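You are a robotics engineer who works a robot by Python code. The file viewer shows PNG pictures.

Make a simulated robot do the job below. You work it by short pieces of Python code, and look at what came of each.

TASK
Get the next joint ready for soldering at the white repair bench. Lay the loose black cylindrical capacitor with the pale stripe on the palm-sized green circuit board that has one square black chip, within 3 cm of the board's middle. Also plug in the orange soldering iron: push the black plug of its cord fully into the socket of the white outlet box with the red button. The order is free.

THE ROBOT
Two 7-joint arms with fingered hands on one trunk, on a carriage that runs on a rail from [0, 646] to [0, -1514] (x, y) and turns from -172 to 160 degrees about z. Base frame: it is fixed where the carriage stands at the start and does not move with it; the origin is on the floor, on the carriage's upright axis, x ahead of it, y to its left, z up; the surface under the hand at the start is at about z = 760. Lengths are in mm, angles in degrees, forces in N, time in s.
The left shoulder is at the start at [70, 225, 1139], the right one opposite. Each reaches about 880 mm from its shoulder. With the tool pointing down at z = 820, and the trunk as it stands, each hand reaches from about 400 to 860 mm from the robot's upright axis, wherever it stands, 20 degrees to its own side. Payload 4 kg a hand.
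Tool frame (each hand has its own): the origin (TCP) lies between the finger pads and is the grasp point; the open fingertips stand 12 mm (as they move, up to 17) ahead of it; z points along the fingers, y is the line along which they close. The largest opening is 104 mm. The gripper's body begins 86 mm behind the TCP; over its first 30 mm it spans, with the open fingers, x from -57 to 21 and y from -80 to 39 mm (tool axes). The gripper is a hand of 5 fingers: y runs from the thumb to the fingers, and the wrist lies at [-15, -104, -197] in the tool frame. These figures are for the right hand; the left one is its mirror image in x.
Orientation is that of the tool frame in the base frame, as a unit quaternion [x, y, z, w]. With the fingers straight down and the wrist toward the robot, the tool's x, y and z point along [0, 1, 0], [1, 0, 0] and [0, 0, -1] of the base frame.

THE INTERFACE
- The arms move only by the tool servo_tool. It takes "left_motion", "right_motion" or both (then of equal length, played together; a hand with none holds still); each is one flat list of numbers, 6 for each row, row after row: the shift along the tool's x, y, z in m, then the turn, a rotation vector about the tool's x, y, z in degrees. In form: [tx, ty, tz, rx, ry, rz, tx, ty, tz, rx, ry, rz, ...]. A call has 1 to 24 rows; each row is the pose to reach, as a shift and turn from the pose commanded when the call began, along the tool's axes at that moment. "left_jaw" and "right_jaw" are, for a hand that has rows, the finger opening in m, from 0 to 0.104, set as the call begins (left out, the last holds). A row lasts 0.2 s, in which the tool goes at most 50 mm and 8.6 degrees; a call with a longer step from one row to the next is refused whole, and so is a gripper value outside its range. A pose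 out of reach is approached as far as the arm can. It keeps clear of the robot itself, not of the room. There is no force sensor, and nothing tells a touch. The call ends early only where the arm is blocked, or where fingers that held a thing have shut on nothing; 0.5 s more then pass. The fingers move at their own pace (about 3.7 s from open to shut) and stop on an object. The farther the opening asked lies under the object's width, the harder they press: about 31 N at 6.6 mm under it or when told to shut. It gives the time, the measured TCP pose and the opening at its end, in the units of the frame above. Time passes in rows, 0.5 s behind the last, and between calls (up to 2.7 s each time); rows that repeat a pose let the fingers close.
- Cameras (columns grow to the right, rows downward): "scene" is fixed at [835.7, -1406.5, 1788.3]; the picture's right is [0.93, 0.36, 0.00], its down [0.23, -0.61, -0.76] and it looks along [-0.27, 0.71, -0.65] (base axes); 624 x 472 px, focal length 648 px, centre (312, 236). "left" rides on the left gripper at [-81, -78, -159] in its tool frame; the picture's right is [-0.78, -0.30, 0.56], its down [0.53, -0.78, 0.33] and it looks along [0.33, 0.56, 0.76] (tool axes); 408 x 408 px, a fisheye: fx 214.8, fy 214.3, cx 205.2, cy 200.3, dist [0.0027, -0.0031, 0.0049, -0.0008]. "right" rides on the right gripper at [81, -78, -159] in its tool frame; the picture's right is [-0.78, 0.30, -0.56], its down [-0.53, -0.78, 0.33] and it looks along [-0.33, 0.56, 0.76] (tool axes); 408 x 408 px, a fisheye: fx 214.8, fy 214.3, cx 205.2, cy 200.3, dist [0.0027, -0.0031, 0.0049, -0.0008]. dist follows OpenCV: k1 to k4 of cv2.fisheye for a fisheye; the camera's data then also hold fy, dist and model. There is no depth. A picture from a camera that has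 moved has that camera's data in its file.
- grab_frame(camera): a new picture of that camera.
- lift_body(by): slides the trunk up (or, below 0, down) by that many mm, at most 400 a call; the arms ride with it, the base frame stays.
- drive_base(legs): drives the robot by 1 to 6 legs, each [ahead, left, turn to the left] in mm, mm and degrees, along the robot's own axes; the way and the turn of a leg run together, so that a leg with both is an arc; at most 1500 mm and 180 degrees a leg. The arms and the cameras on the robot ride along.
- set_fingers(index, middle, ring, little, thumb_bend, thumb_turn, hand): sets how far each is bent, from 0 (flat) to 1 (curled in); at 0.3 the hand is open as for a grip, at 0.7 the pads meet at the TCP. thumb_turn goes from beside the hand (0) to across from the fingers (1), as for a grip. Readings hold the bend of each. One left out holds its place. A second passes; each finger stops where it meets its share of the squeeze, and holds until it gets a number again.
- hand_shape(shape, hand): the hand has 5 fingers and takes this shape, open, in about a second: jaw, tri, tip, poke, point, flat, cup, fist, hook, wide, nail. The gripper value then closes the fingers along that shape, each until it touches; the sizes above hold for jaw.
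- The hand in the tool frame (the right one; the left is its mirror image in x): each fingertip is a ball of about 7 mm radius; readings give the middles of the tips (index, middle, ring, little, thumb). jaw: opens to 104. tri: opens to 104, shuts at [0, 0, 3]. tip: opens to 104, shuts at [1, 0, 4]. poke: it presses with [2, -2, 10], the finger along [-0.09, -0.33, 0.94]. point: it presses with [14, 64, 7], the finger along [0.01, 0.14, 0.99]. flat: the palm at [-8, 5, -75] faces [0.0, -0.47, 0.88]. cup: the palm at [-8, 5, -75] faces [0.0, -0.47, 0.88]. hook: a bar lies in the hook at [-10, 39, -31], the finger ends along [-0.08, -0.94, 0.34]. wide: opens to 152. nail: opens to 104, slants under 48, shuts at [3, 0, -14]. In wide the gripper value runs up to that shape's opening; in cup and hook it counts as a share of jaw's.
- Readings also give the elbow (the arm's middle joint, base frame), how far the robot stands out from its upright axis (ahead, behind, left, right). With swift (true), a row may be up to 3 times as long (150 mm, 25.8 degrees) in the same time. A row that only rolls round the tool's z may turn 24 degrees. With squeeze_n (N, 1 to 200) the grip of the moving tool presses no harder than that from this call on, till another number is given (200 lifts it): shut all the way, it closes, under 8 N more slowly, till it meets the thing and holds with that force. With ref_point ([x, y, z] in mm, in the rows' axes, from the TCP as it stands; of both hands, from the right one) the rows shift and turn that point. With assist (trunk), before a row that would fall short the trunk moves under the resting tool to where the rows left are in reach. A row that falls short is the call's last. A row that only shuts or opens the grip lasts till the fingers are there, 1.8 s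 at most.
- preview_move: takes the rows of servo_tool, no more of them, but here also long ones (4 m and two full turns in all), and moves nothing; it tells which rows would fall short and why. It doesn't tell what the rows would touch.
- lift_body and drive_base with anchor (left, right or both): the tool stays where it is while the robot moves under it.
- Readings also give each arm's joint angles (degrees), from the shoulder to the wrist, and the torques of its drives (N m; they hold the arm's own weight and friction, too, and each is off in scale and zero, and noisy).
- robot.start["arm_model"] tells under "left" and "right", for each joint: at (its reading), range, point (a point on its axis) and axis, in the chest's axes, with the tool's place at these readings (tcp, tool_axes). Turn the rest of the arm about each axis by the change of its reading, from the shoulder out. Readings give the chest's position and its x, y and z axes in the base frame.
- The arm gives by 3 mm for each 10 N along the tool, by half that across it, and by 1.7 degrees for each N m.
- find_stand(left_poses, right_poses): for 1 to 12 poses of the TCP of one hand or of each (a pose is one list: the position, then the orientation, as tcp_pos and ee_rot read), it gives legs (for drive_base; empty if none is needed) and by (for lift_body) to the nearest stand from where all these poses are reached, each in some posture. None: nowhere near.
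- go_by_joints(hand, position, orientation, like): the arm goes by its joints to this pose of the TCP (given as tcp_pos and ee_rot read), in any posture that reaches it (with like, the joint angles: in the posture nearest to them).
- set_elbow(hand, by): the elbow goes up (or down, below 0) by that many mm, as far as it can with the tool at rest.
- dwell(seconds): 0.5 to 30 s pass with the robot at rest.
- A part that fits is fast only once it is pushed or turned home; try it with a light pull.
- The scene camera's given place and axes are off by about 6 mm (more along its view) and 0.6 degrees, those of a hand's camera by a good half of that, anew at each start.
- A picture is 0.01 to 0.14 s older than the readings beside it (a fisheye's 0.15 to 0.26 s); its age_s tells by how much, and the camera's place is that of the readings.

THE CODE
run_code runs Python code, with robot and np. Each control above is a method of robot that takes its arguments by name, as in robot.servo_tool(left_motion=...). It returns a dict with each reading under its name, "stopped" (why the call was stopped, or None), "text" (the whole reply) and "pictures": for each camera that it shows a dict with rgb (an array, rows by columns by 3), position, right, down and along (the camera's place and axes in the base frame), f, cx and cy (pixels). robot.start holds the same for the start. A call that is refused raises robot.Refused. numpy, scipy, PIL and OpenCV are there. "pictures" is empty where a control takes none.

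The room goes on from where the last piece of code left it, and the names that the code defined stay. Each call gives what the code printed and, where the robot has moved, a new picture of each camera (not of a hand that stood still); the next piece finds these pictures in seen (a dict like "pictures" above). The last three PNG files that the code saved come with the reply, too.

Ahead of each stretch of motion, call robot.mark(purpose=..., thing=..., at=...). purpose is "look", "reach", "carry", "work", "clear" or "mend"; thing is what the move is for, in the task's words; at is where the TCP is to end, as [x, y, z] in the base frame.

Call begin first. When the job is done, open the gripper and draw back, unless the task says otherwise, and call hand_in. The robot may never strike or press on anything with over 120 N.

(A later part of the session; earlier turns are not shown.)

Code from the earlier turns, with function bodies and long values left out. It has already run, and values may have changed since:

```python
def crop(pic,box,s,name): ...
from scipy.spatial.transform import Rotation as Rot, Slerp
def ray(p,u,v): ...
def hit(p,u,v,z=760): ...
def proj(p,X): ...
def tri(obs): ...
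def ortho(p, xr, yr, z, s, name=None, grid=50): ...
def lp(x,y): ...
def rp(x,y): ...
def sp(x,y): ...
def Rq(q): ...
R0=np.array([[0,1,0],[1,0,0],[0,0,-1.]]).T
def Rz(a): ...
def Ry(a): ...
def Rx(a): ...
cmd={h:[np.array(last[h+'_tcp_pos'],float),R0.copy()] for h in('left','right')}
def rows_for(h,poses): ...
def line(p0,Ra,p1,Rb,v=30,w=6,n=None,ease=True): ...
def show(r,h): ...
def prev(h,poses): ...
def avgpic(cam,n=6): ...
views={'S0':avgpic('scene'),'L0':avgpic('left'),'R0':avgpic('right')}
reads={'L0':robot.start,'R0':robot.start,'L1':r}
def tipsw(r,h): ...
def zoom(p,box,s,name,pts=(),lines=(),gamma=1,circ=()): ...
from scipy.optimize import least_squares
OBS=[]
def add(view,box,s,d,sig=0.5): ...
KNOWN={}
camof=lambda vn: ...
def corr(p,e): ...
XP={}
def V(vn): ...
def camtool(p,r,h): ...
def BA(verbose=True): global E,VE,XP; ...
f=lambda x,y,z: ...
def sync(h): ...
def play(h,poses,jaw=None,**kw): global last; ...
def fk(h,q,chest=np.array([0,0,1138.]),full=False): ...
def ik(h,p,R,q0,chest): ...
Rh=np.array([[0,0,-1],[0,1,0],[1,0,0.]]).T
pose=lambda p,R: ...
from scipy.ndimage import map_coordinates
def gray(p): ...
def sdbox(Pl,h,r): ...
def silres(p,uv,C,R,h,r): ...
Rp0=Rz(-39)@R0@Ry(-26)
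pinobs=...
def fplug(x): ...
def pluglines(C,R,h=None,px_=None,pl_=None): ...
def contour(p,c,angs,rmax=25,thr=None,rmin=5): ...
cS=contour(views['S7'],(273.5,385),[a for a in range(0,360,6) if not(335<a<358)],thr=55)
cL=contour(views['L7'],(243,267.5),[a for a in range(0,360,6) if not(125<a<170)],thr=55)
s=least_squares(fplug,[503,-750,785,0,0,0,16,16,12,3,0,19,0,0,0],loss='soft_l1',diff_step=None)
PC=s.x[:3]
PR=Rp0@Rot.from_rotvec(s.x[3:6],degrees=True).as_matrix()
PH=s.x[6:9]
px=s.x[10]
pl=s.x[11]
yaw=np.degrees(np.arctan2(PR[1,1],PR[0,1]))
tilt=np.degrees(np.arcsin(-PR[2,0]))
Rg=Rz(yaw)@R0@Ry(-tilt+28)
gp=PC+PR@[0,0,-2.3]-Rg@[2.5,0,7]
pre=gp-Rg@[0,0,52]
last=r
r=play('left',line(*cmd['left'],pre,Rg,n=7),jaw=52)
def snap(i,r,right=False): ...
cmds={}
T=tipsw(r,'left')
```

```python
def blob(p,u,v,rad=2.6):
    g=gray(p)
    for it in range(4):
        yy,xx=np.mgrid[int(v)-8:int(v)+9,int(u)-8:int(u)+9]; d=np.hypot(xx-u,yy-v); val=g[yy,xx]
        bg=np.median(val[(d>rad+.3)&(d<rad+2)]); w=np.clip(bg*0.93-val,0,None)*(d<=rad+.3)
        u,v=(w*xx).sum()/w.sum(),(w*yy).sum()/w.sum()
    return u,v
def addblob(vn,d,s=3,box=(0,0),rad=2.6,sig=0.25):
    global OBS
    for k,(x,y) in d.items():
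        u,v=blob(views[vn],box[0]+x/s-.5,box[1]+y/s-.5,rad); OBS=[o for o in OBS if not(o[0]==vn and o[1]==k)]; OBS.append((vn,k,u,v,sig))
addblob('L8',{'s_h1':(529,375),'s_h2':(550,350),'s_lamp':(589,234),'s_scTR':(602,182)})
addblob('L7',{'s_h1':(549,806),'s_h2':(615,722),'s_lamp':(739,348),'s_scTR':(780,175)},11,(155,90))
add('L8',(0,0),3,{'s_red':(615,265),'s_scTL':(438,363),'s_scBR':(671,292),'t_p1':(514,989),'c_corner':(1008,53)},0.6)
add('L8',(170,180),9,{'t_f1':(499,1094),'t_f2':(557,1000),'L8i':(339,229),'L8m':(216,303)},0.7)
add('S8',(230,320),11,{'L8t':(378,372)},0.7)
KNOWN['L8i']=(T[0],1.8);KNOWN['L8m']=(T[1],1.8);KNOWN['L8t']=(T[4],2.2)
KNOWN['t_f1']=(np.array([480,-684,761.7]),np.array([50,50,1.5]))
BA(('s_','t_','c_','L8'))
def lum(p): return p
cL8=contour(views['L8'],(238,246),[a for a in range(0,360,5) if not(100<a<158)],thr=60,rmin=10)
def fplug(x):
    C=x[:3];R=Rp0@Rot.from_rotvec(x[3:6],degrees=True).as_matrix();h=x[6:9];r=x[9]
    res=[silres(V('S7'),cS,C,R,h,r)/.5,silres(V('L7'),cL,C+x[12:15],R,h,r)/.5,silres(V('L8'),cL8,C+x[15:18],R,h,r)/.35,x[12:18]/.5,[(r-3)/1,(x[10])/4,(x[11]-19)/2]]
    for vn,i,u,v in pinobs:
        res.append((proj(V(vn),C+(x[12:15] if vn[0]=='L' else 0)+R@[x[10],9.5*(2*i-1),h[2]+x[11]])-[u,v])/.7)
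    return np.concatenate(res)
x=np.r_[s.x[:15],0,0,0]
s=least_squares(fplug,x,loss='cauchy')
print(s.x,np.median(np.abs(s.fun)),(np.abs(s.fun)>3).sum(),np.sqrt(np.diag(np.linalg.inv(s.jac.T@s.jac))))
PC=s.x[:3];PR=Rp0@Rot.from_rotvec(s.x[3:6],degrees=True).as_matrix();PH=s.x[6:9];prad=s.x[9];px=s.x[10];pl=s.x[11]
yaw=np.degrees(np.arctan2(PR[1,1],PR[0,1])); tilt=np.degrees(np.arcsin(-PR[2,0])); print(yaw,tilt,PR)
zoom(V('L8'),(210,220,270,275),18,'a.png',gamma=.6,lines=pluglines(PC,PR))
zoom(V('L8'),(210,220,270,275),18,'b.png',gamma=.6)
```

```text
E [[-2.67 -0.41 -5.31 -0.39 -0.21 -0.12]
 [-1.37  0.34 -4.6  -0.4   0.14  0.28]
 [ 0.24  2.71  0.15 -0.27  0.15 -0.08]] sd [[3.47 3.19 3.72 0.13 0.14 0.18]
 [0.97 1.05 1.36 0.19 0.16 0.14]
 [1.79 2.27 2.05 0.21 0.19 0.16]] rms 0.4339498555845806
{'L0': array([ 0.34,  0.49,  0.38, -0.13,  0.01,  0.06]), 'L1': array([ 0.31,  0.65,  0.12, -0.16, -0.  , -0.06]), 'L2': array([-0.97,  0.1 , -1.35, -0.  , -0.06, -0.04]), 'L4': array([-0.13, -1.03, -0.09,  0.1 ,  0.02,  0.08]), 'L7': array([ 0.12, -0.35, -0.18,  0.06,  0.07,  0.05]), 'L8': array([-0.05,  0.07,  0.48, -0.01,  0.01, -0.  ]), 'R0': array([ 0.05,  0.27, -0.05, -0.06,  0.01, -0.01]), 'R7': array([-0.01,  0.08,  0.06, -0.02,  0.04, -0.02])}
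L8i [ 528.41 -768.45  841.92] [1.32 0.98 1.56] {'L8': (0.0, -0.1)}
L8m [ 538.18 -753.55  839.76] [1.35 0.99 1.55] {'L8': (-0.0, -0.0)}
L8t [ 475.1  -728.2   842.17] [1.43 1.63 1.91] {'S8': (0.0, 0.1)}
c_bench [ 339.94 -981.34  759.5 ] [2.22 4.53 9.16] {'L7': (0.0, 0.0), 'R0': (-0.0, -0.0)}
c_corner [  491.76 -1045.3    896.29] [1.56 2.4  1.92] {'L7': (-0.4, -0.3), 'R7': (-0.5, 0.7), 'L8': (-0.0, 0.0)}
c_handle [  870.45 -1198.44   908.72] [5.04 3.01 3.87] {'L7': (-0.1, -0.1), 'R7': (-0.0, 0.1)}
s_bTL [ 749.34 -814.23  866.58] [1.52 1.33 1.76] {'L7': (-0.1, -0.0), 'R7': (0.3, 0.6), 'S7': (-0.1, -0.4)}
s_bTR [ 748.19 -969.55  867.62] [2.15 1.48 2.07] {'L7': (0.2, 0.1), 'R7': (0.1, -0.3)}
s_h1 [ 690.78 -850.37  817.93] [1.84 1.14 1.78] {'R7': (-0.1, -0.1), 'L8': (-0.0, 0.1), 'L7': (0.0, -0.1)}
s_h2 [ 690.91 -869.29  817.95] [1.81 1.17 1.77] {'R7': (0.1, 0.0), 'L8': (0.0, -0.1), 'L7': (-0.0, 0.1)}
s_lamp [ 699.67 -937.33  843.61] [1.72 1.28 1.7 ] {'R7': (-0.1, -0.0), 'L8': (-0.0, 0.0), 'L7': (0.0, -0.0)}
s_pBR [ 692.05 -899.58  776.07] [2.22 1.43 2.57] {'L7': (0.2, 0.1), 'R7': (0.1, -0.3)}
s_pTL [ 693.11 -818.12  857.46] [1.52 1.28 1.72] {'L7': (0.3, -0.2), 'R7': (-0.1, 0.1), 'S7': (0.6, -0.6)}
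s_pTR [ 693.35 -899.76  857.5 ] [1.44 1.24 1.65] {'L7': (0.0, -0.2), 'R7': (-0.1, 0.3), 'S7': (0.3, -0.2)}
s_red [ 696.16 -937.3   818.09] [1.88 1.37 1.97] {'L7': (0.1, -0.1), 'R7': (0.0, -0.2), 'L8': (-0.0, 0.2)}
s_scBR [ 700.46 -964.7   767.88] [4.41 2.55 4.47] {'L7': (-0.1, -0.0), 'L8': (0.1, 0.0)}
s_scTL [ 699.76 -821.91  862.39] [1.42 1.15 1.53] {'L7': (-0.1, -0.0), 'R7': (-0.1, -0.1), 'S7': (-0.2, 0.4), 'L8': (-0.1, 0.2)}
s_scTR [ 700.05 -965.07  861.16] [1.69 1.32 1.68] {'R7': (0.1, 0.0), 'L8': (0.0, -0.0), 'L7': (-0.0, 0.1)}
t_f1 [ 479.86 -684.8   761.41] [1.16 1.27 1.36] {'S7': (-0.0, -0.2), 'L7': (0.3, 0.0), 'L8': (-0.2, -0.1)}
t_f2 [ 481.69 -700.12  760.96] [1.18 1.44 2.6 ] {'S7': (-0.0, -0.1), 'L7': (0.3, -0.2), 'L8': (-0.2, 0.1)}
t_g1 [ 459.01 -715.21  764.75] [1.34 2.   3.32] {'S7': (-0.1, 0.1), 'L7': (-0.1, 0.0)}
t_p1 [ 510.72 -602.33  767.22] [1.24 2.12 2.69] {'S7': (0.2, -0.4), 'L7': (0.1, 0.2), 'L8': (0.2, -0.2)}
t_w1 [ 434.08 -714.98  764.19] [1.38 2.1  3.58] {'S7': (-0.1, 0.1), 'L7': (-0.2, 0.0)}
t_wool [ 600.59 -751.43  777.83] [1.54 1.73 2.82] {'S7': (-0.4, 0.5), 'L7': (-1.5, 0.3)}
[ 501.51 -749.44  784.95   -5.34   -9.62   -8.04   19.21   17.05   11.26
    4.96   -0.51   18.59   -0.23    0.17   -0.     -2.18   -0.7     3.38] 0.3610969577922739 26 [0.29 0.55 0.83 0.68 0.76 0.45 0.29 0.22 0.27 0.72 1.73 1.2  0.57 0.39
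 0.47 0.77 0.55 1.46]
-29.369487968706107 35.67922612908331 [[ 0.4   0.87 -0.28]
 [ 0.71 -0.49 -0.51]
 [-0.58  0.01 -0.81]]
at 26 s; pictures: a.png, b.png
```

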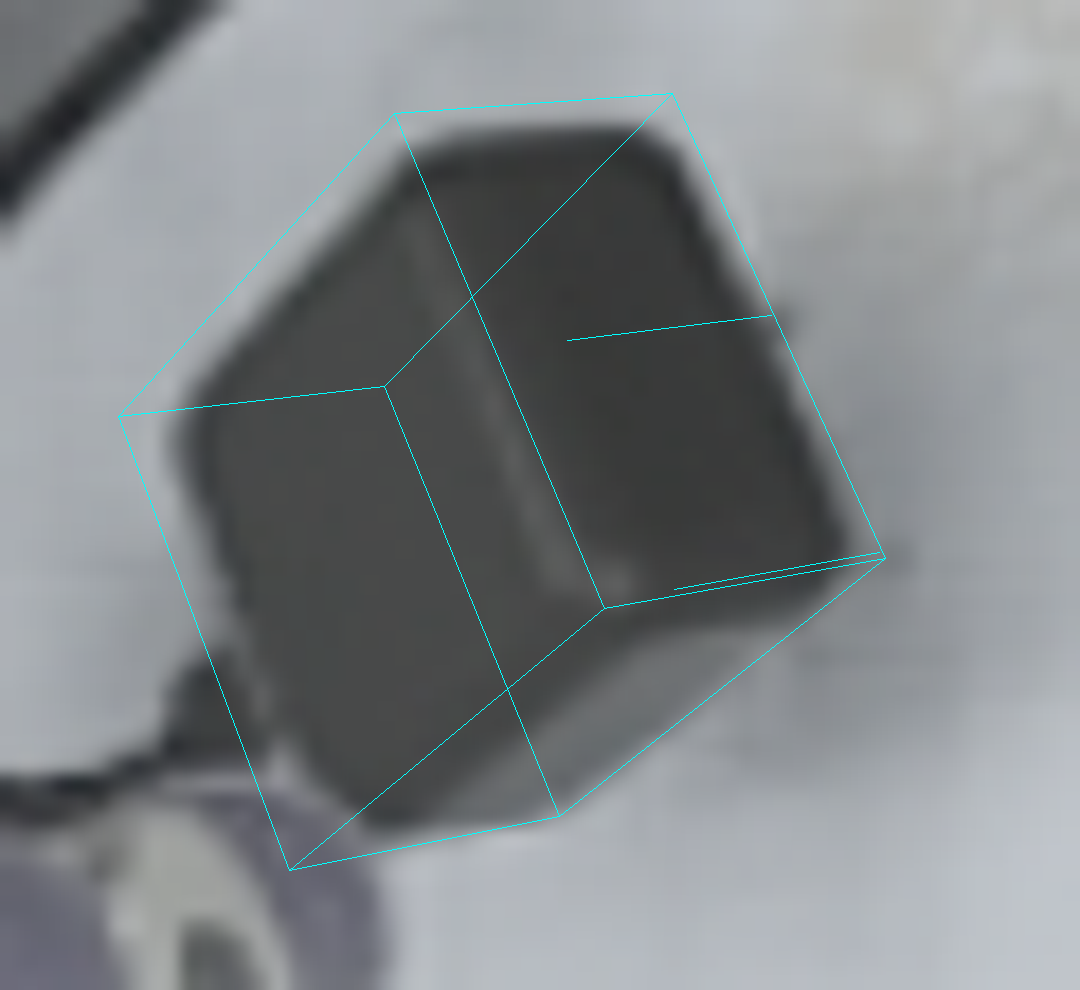

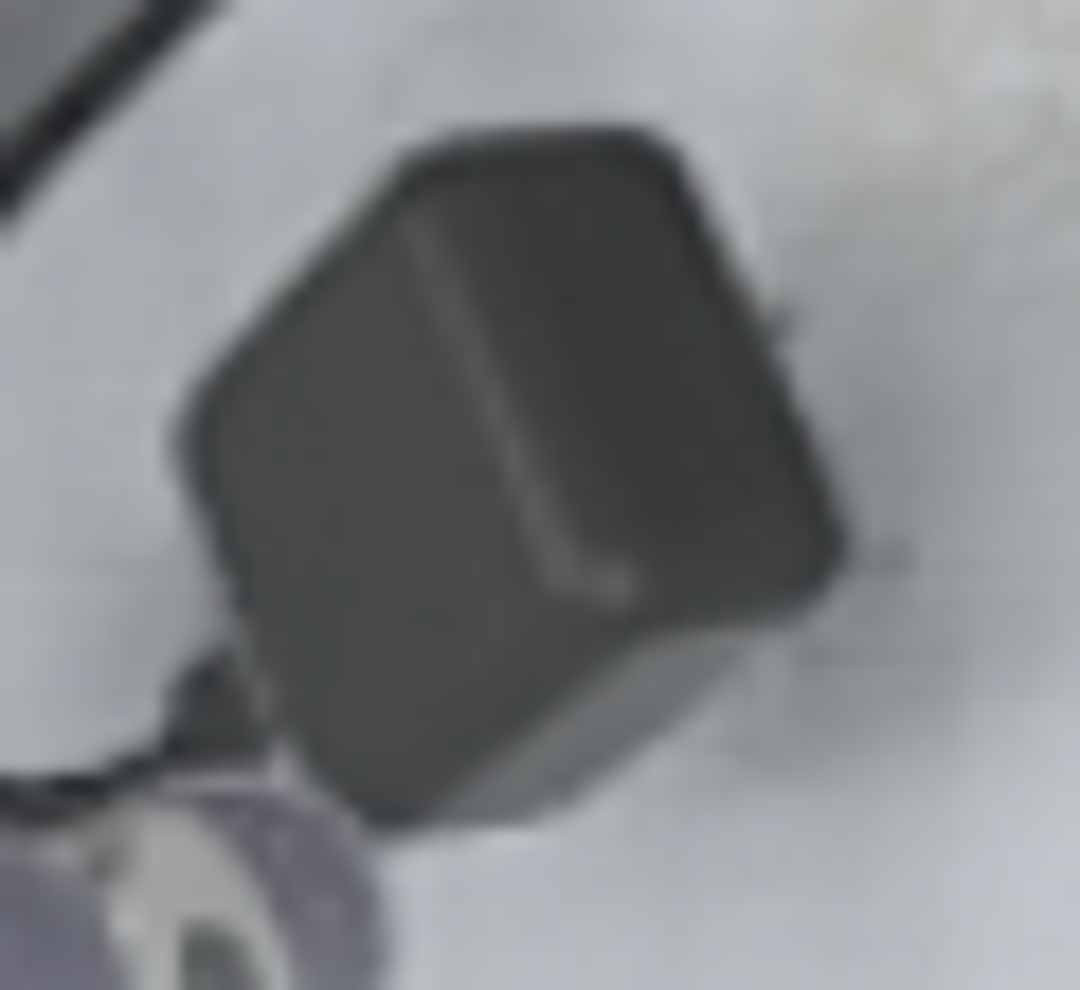

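```python
Rg=Rz(-29.4)@R0@Ry(-35.2+27)
gp=PC+PR@[0,0,-1.8]-Rg@[-0.2,-0.4,3.8]+[-0.3,0,0]
print(gp)
robot.mark(purpose='reach',thing='black plug of the soldering iron',at=[float(x) for x in gp])
r=play('left',line(*cmd['left'],gp,Rg,n=6),jaw=46)
snap(9,r)
T=tipsw(r,'left'); print((T-PC)@PR)
zoom(V('L9'),(160,180,260,290),10,'a.png',gamma=.6,lines=pluglines(PC,PR),circ=[(T[0],7),(T[1],7),(T[4],7)])
zoom(V('S9'),(240,345,310,415),14,'b.png',gamma=.6,circ=[(T[0],7),(T[1],7),(T[4],7)])
```

```text
[ 502.42 -748.07  790.15]
t 27.6 stop None pos [504.0, -748.4, 791.9] q [0.861, 0.503, -0.06, 0.038] w 46.0
 cmd [ 502.42 -748.07  790.15] roterr [-0.09 -0.28  0.01]
 j [57.2, 71.3, -78.8, 109.5, 73.4, -36.7, 13.2] tq [4.68, 7.57, 8.26, 0.53, -0.11, 0.62, 0.07] elb [184.3, -477.6, 1074.2] chest [-0.0, -1016.9, 1138.6]
 tips [[-9.2, 30.1, 4.2], [9.2, 29.8, 4.3], [25.0, -7.6, -55.5], [36.8, -7.3, -61.7], [0.0, -30.5, 3.0]]
noise 7.9812687200614745
noise 1.0834382631710617
[[ -8.49  31.8    1.18]
 [  7.87  31.5   -7.24]
 [ -5.82  -5.72 -67.67]
 [  1.78  -5.4  -78.62]
 [ -0.97 -28.79  -4.3 ]]
at 28 s; pictures: scene, left, a.png, b.png
```

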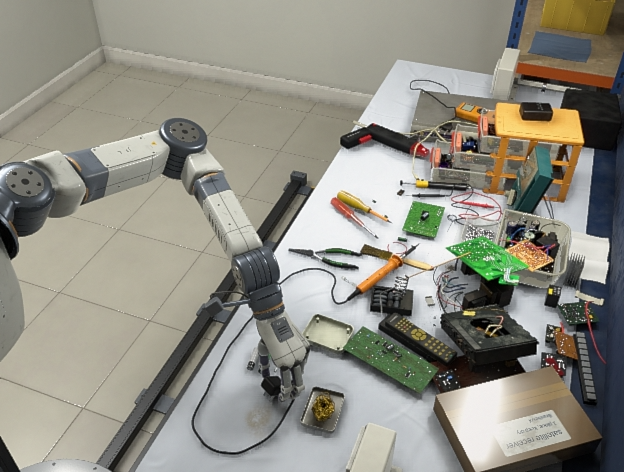

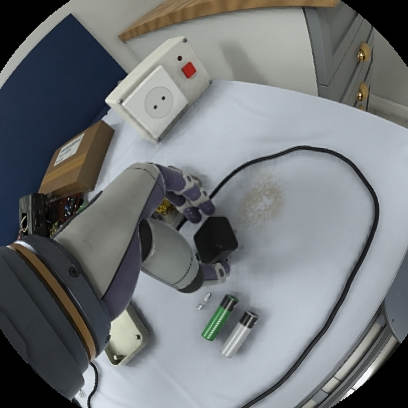

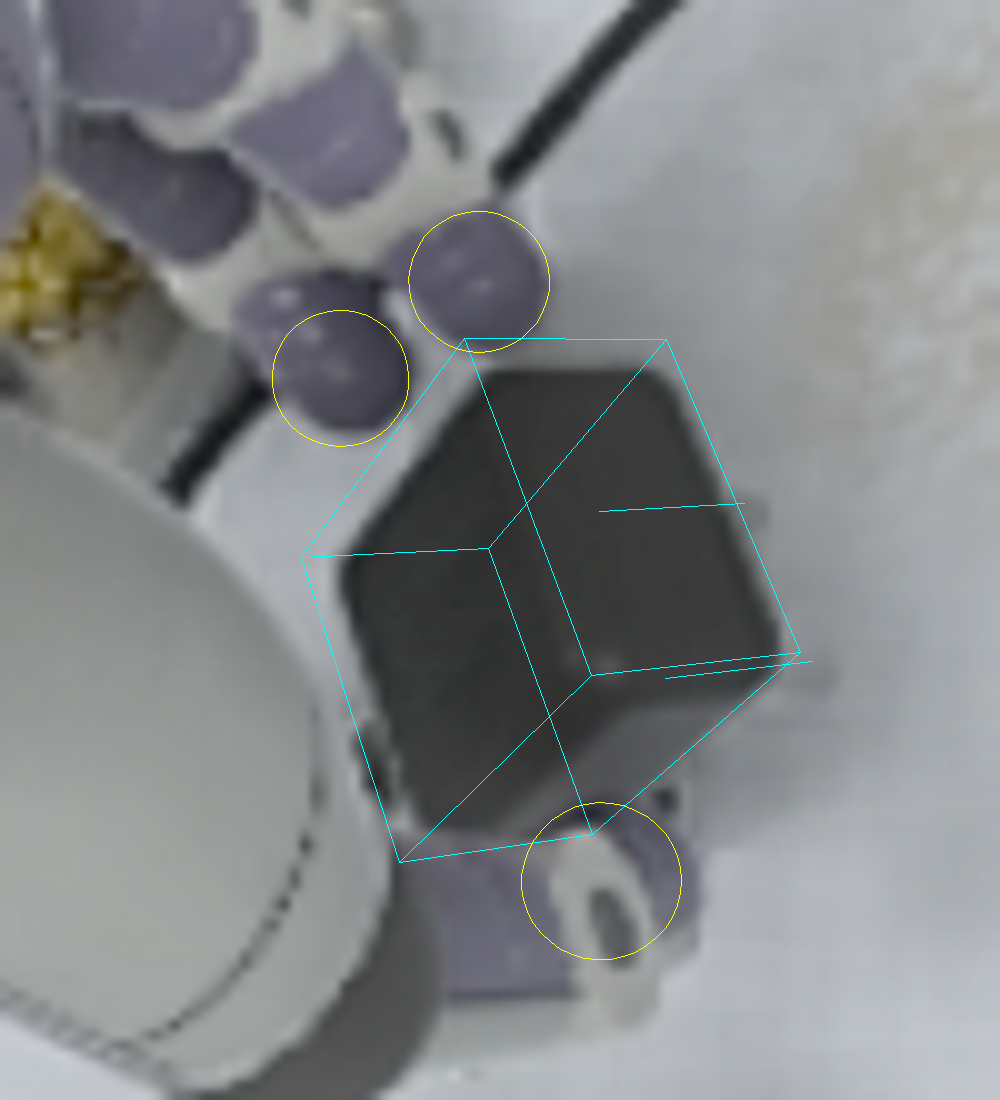

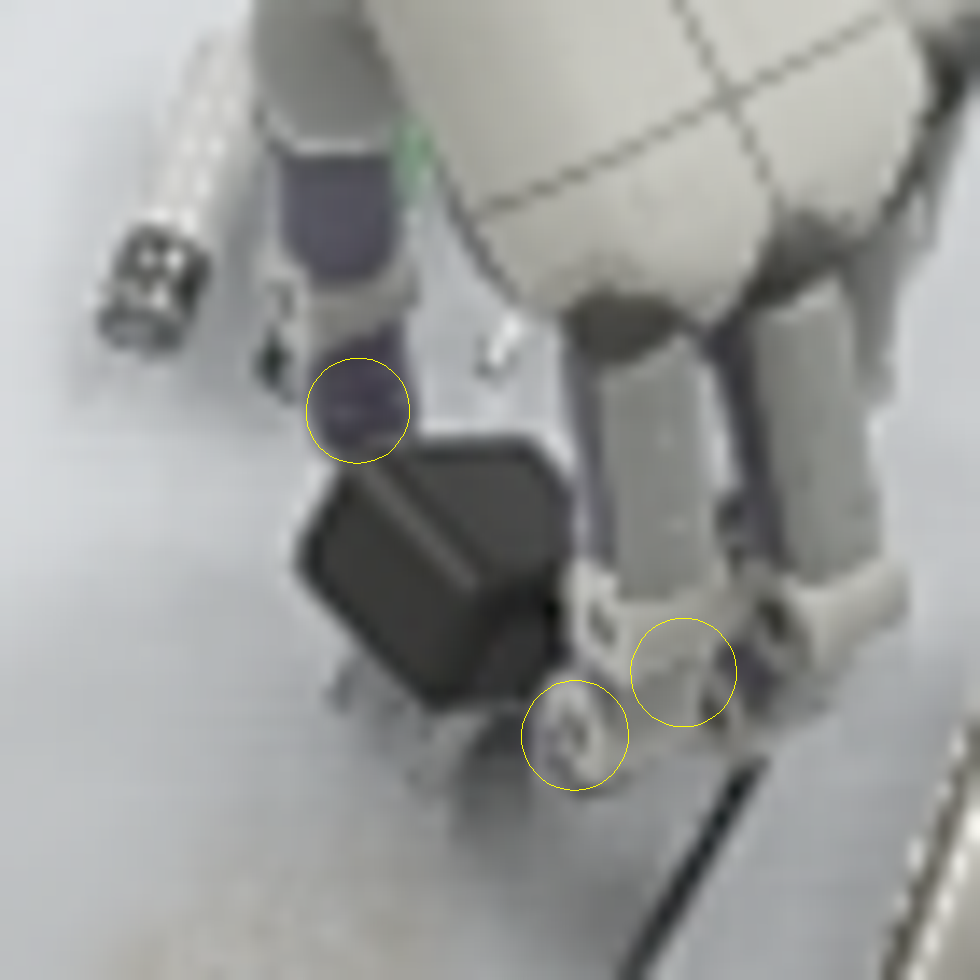

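```python
gp2=gp+PR@[0.3,-1.3,1.0]
r=play('left',[(gp2,Rg)]*3,jaw=0,squeeze_n=200)
snap(10,r)
T=tipsw(r,'left'); print((T-PC)@PR,r['left_bend'])
zoom(V('L10'),(160,180,260,290),10,'a.png',gamma=.6,lines=pluglines(PC,PR),circ=[(T[0],7),(T[1],7),(T[4],7)])
zoom(V('S10'),(240,345,310,415),14,'b.png',gamma=.6,circ=[(T[0],7),(T[1],7),(T[4],7)])
```

```text
t 28.7 stop None pos [501.3, -749.3, 790.5] q [0.861, 0.503, -0.06, 0.038] w 33.1
 cmd [ 501.13 -747.74  789.15] roterr [-0.09 -0.28  0.01]
 j [57.0, 71.5, -78.8, 109.6, 73.2, -36.5, 13.2] tq [5.17, 6.46, 8.07, 0.45, -0.29, 0.65, 0.03] elb [182.1, -480.1, 1073.1] chest [-0.1, -1016.9, 1138.6]
 tips [[-7.6, 22.1, 2.5], [9.8, 22.1, 3.3], [25.5, -6.7, -56.5], [36.8, -7.3, -61.7], [-0.7, -23.0, 3.0]]
noise 1.2767543642953174
noise 1.0795770755371155
[[ -8.77  21.89   1.27]
 [  7.03  21.88  -6.07]
 [ -6.74  -6.74 -66.43]
 [  0.88  -7.32 -76.26]
 [ -2.49 -23.22  -1.6 ]] [0.59, 0.59, 0.95, 0.96, 0.57, 1.0]
at 29 s; pictures: scene, left, a.png, b.png
```

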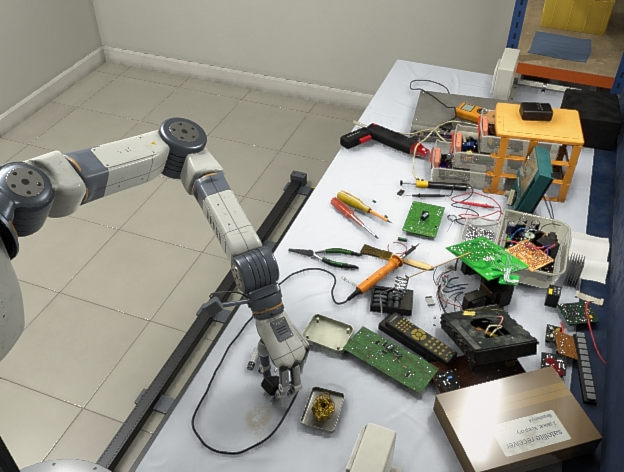

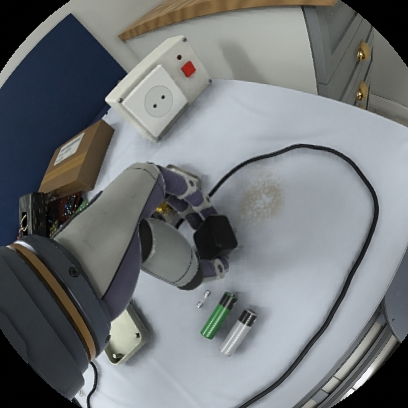

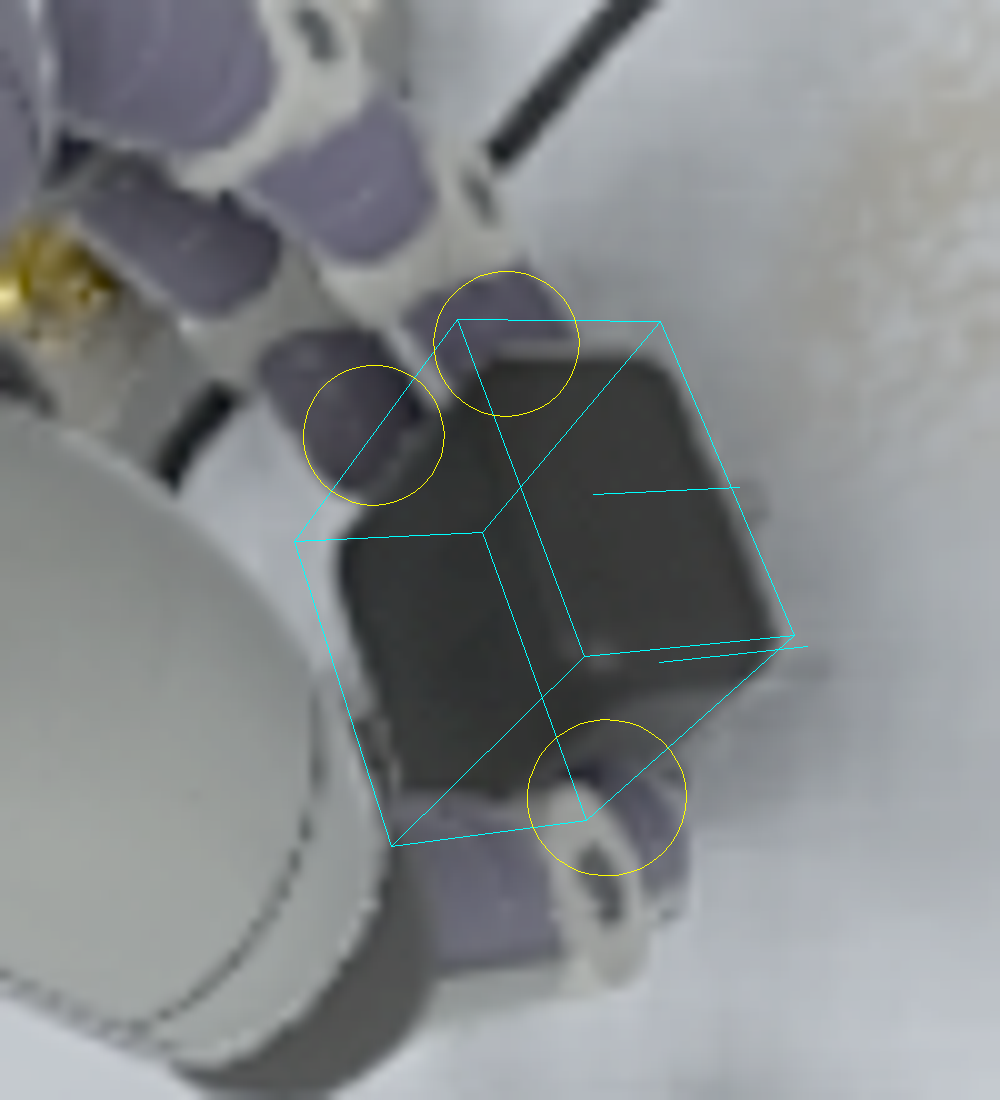

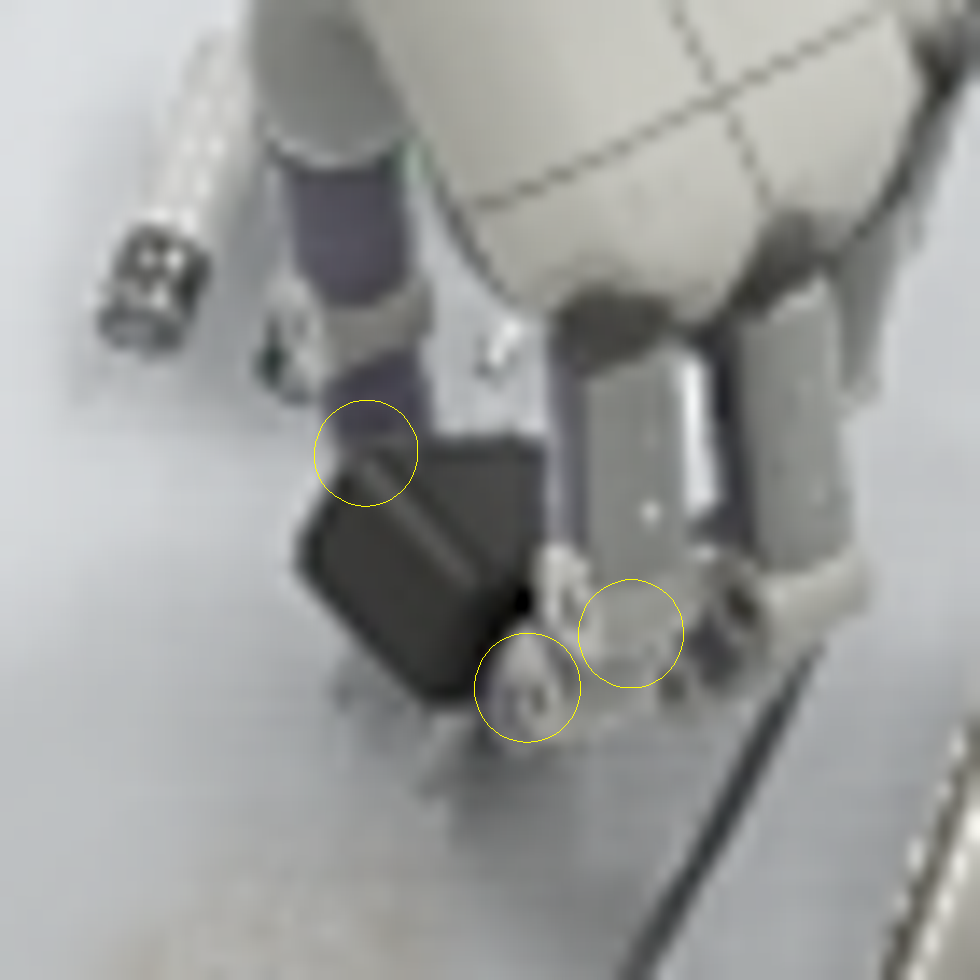

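```python
ct=Rg.T@(PC-(gp2+[0.5,-0.6,1.0])); Rtp=Rg.T@PR; print(ct,Rot.from_matrix(Rtp).as_rotvec(degrees=True))
SC=(XP['s_h1']+XP['s_h2'])/2
Ri=Rh@Rtp.T
def tcp_for(C,R=None):
    R=Ri if R is None else R
    return np.array(C)-R@ct
endp=tcp_for([590,SC[1],860])
rv=Rot.from_matrix(Rg.T@Ri).as_rotvec(degrees=True); print(np.linalg.norm(rv),endp)
ps=[(gp2+[0,0,z],Rg) for z in(6,18,34)]
a=gp2+[0,0,34]; c1=gp2+[0,0,130]; c2=np.array([500,-865,890.])
N=21
for i in range(1,N+1):
    s_=i/N; e=0.5*s_+0.5*(3*s_*s_-2*s_**3); u=s_*(1.2-0.2*s_**3)
    ps.append(((1-u)**3*a+3*u*(1-u)**2*c1+3*u*u*(1-u)*c2+u**3*endp,Rg@Rot.from_rotvec(rv*e,degrees=True).as_matrix()))
ch=np.array(last['chest position']); q=np.array(last['left_joint angles'])
for p,R in ps+line(endp,Ri,tcp_for([680,SC[1],SC[2]]),Ri,n=3):
    q,e=ik('left',p,R,q,ch); J=fk('left',q,ch,True)[2]
    print(p.round(),'wrist',J[5].round(),'cam',(p+R@[-81,-78,-159]).round(),'little',(p+R@[53,40,-28]).round(),'elb',J[3].round(),q.round())
pr=prev('left',ps)
pr=prev('left',[ps[2],ps[8],ps[14],ps[19],ps[-1],(tcp_for([690,SC[1],SC[2]]),Ri)])
```

```text
[-0.27  0.44  5.29] [ -0.44 -27.48   0.15]
126.42464377877006 [ 585.18 -860.22  862.2 ]
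[ 501. -748.  795.] wrist [ 431. -659.  988.] cam [ 405. -760.  964.] little [ 564. -718.  815.] elb [ 182. -477. 1073.] [ 58.  71. -79. 110.  74. -38.  13.]
[ 501. -748.  807.] wrist [ 431. -659. 1000.] cam [ 405. -760.  976.] little [ 564. -718.  827.] elb [ 180. -476. 1077.] [ 59.  72. -78. 111.  75. -39.  13.]
[ 501. -748.  823.] wrist [ 431. -659. 1016.] cam [ 405. -760.  992.] little [ 564. -718.  843.] elb [ 178. -474. 1082.] [ 60.  72. -77. 112.  76. -41.  13.]
[ 501. -749.  838.] wrist [ 424. -659. 1028.] cam [ 403. -761. 1006.] little [ 562. -716.  859.] elb [ 171. -471. 1087.] [ 61.  74. -76. 114.  75. -41.  18.]
[ 501. -752.  851.] wrist [ 415. -661. 1036.] cam [ 401. -765. 1018.] little [ 559. -714.  872.] elb [ 164. -468. 1091.] [ 61.  75. -75. 116.  71. -40.  25.]
[ 501. -757.  862.] wrist [ 404. -666. 1042.] cam [ 398. -771. 1027.] little [ 556. -714.  882.] elb [ 159. -466. 1093.] [ 60.  76. -74. 119.  66. -39.  34.]
[ 502. -763.  871.] wrist [ 393. -673. 1044.] cam [ 396. -779. 1034.] little [ 552. -715.  890.] elb [ 154. -465. 1094.] [ 58.  77. -73. 122.  59. -38.  45.]
[ 503. -771.  878.] wrist [ 381. -683. 1044.] cam [ 394. -789. 1038.] little [ 548. -718.  896.] elb [ 152. -465. 1092.] [ 56.  77. -71. 125.  49. -39.  58.]
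[ 504. -779.  883.] wrist [ 370. -696. 1041.] cam [ 393. -800. 1041.] little [ 544. -721.  899.] elb [ 152. -465. 1086.] [ 53.  77. -69. 127.  39. -41.  71.]
[ 506. -788.  886.] wrist [ 358. -711. 1036.] cam [ 392. -812. 1042.] little [ 539. -726.  901.] elb [ 155. -468. 1078.] [ 50.  75. -67. 130.  29. -44.  84.]
[ 509. -798.  888.] wrist [ 349. -729. 1029.] cam [ 393. -826. 1042.] little [ 534. -731.  900.] elb [ 161. -472. 1064.] [ 47.  73. -66. 132.  20. -50.  96.]
[ 512. -807.  889.] wrist [ 340. -749. 1021.] cam [ 394. -839. 1041.] little [ 529. -738.  898.] elb [ 169. -479. 1047.] [ 44.  70. -65. 133.  12. -57. 105.]
[ 516. -816.  889.] wrist [ 334. -771. 1011.] cam [ 397. -853. 1039.] little [ 525. -745.  894.] elb [ 180. -490. 1026.] [ 41.  65. -64. 134.   5. -64. 113.]
[ 520. -825.  888.] wrist [ 330. -794. 1002.] cam [ 401. -866. 1036.] little [ 521. -753.  889.] elb [ 191. -505. 1002.] [ 39.  61. -64. 134.  -1. -72. 119.]
[ 525. -833.  886.] wrist [ 329. -817.  992.] cam [ 406. -879. 1033.] little [ 518. -761.  883.] elb [ 203. -523.  977.] [ 37.  55. -64. 133.  -7. -79. 124.]
[ 531. -840.  883.] wrist [ 331. -840.  983.] cam [ 412. -891. 1029.] little [ 517. -770.  876.] elb [ 213. -543.  955.] [ 36.  50. -64. 132. -12. -85. 129.]
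[ 538. -846.  881.] wrist [ 335. -862.  974.] cam [ 420. -902. 1025.] little [ 516. -778.  869.] elb [ 221. -565.  934.] [ 35.  45. -64. 129. -16. -91. 133.]
[ 545. -851.  878.] wrist [ 342. -883.  966.] cam [ 428. -911. 1022.] little [ 517. -786.  861.] elb [ 229. -587.  917.] [ 34.  40. -63. 126. -20. -95. 136.]
[ 552. -855.  875.] wrist [ 350. -902.  959.] cam [ 438. -919. 1019.] little [ 518. -794.  854.] elb [ 235. -609.  904.] [ 33.  36. -63. 123. -23. -99. 140.]
[ 559. -857.  872.] wrist [ 361. -919.  954.] cam [ 447. -925. 1016.] little [ 521. -801.  848.] elb [ 241. -628.  893.] [  33.   32.  -62.  120.  -26. -102.  143.]
[ 566. -859.  869.] wrist [ 372. -934.  949.] cam [ 456. -930. 1013.] little [ 524. -807.  842.] elb [ 245. -646.  886.] [  33.   28.  -62.  116.  -28. -105.  146.]
[ 573. -860.  866.] wrist [ 383. -946.  945.] cam [ 466. -933. 1011.] little [ 528. -813.  836.] elb [ 249. -662.  880.] [  33.   25.  -61.  113.  -29. -106.  149.]
[ 580. -860.  864.] wrist [ 393. -956.  942.] cam [ 474. -935. 1009.] little [ 532. -817.  832.] elb [ 253. -675.  876.] [  33.   23.  -60.  110.  -30. -108.  152.]
[ 585. -860.  862.] wrist [ 403. -963.  940.] cam [ 481. -937. 1008.] little [ 536. -820.  828.] elb [ 256. -686.  874.] [  33.   21.  -59.  107.  -31. -108.  154.]
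[ 611. -860.  850.] wrist [ 429. -963.  928.] cam [ 507. -937.  996.] little [ 562. -820.  816.] elb [ 263. -693.  876.] [  35.   20.  -59.  101.  -30. -104.  155.]
[ 649. -860.  832.] wrist [ 467. -963.  910.] cam [ 545. -937.  978.] little [ 600. -820.  798.] elb [ 276. -707.  881.] [ 37.  17. -58.  92. -29. -98. 157.]
[ 675. -860.  820.] wrist [ 493. -963.  898.] cam [ 571. -937.  966.] little [ 626. -820.  786.] elb [ 286. -718.  886.] [ 39.  15. -58.  85. -29. -94. 159.]
every row is in reach
left fingertips at the last pose, as now bent (base frame): [[592.0, -839.0, 869.0], [585.0, -839.0, 855.0], [524.0, -867.0, 868.0], [512.0, -868.0, 861.0], [588.0, -884.0, 863.0]]
every row is in reach
left fingertips at the last pose, as now bent (base frame): [[693.0, -839.0, 827.0], [685.0, -839.0, 813.0], [624.0, -867.0, 826.0], [613.0, -868.0, 819.0], [688.0, -884.0, 821.0]]
at 29 s; pictures: scene
```

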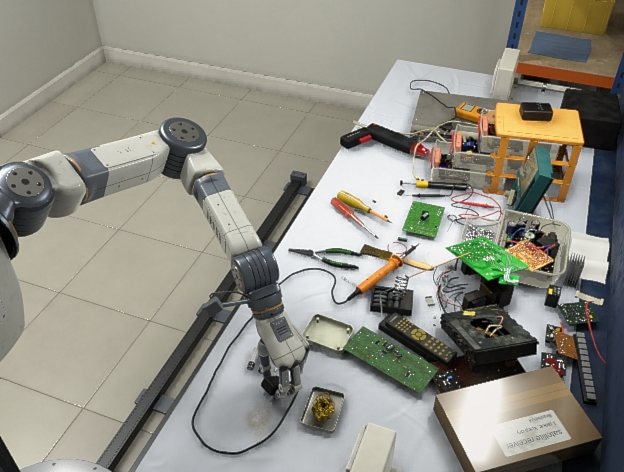

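```python
robot.mark(purpose='carry',thing='black plug of the soldering iron',at=[float(x) for x in tcp_for([655,SC[1],SC[2]])])
r=play('left',ps)
snap(11,r,True)
Cw=cmd['left'][0]+cmd['left'][1]@ct; Rw=cmd['left'][1]@Rtp
zoom(V('L11'),(0,0,408,408),3,'a.png',gamma=.8)
zoom(V('L11'),(160,180,300,320),8,'b.png',gamma=.6,lines=pluglines(Cw,Rw),pts=[XP['s_h1'],XP['s_h2']])
zoom(V('S11'),(170,300,410,472),5,'c.png',gamma=.7)
```

```text
t 34.0 stop None pos [584.6, -862.3, 863.4] q [0.004, 0.855, -0.004, 0.518] w 26.6
 cmd [ 585.18 -860.22  862.2 ] roterr [ 0.09  0.1  -0.24]
 j [25.6, 16.6, -49.7, 108.0, -39.5, -103.5, 146.0] tq [5.97, 0.17, 3.24, 3.06, -1.68, 0.34, 0.03] elb [229.1, -712.4, 845.5] chest [0.1, -1017.0, 1138.5]
 tips [[-9.2, 22.0, 3.4], [6.9, 21.9, 4.6], [25.2, -4.0, -66.2], [37.0, -6.3, -70.2], [-0.7, -22.7, 3.4]]
noise 3.047283304707804
noise 1.0825379165222797
noise 7.029841460286321
at 34 s; pictures: scene, left, a.png, b.png, c.png
```

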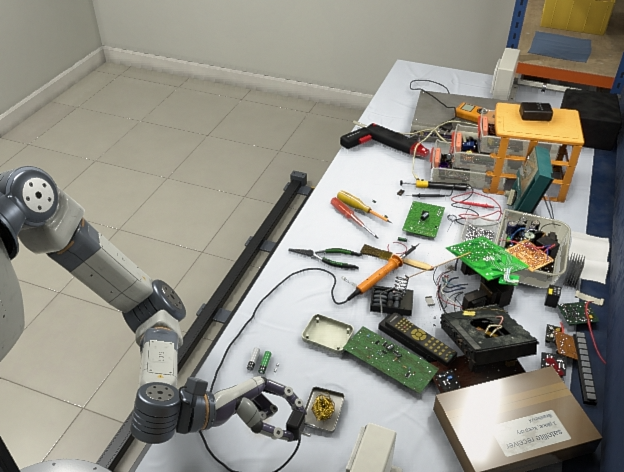

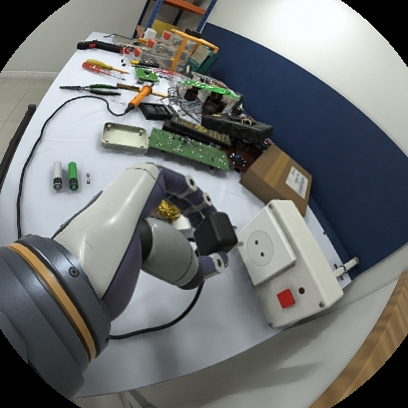

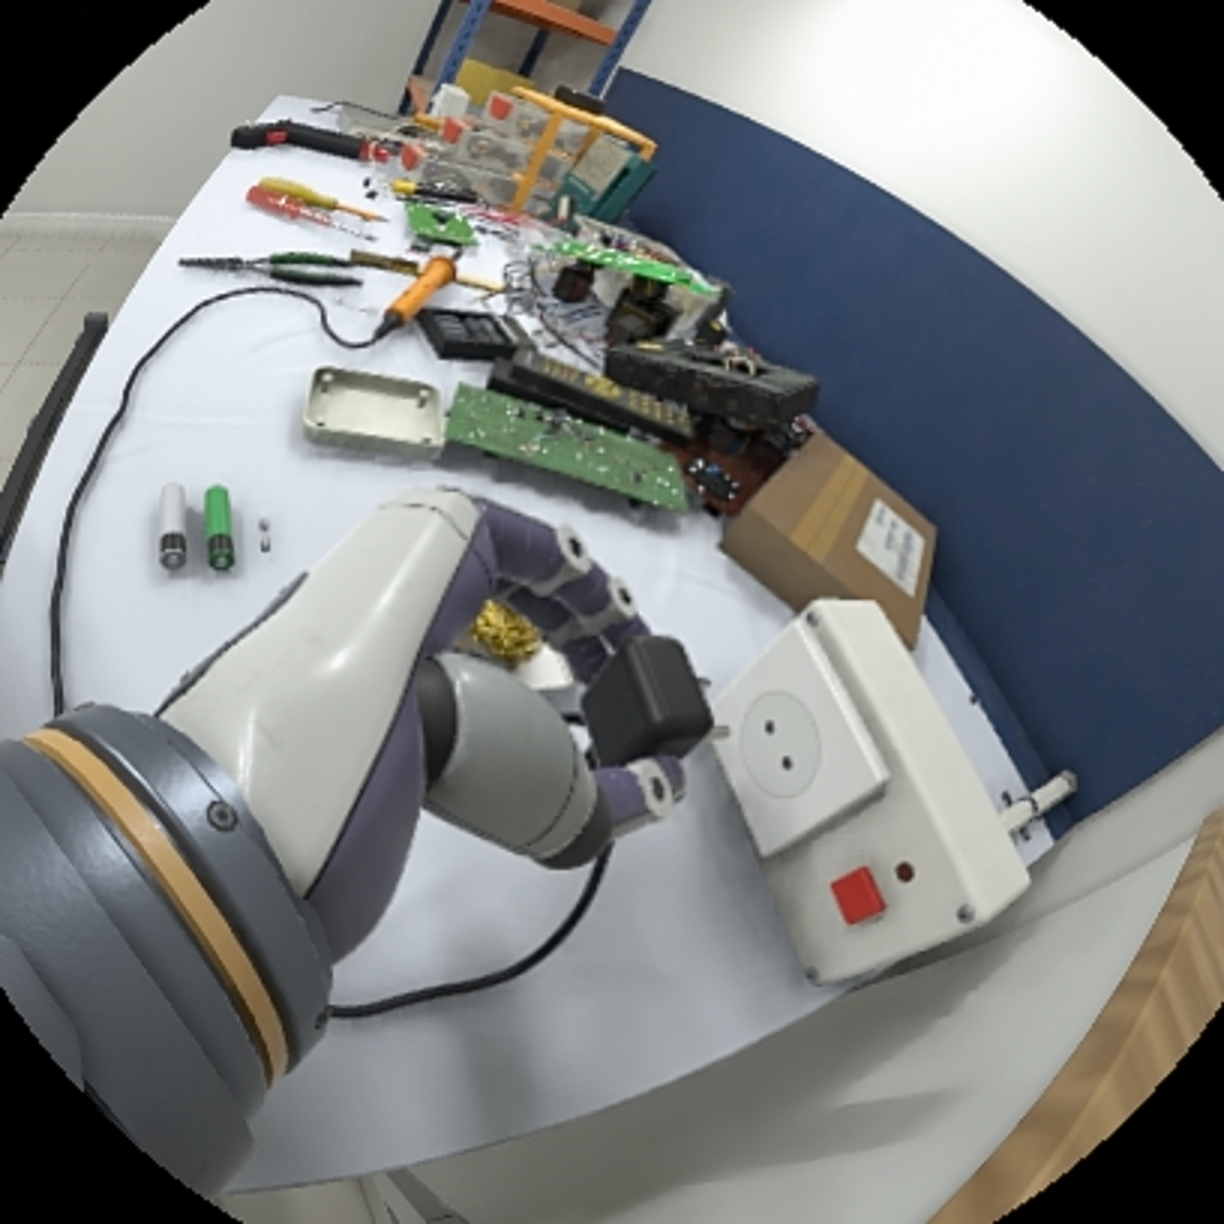

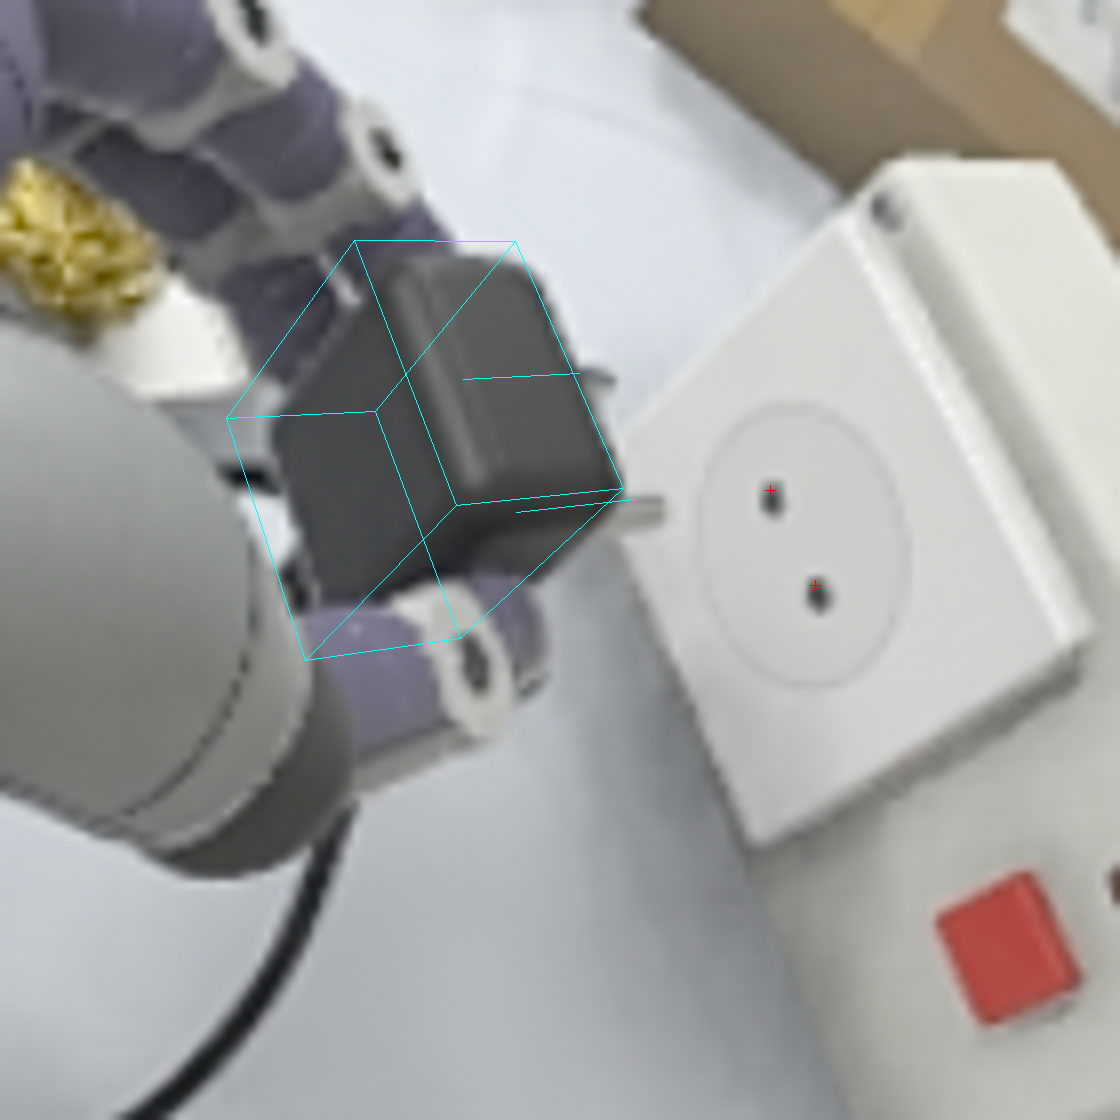

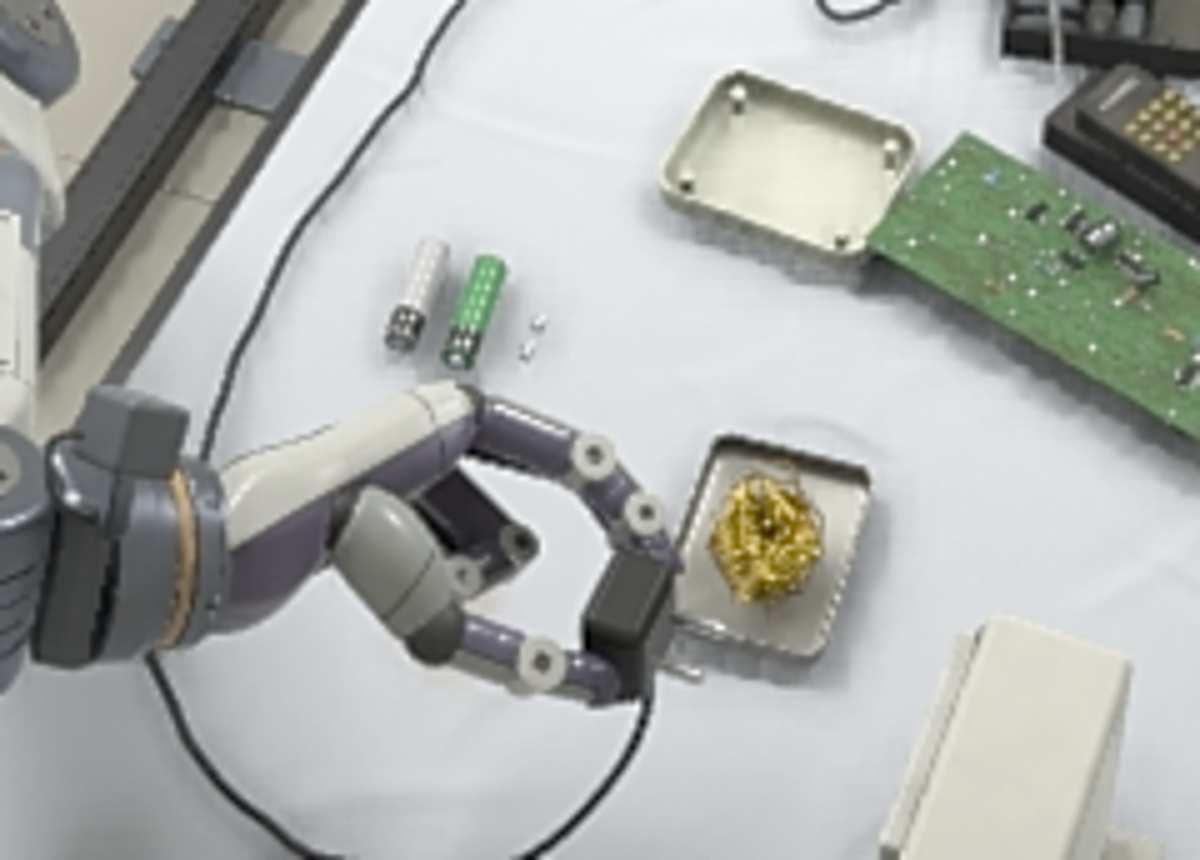

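```python
zoom(V('L11'),(185,200,255,270),16,'a.png',gamma=.6)
zoom(V('S11'),(272,400,322,450),20,'b.png',gamma=.6)
zoom(V('R11'),(0,35,70,125),12,'c.png',gamma=.6)
```

```text
at 34 s; pictures: a.png, b.png, c.png
```

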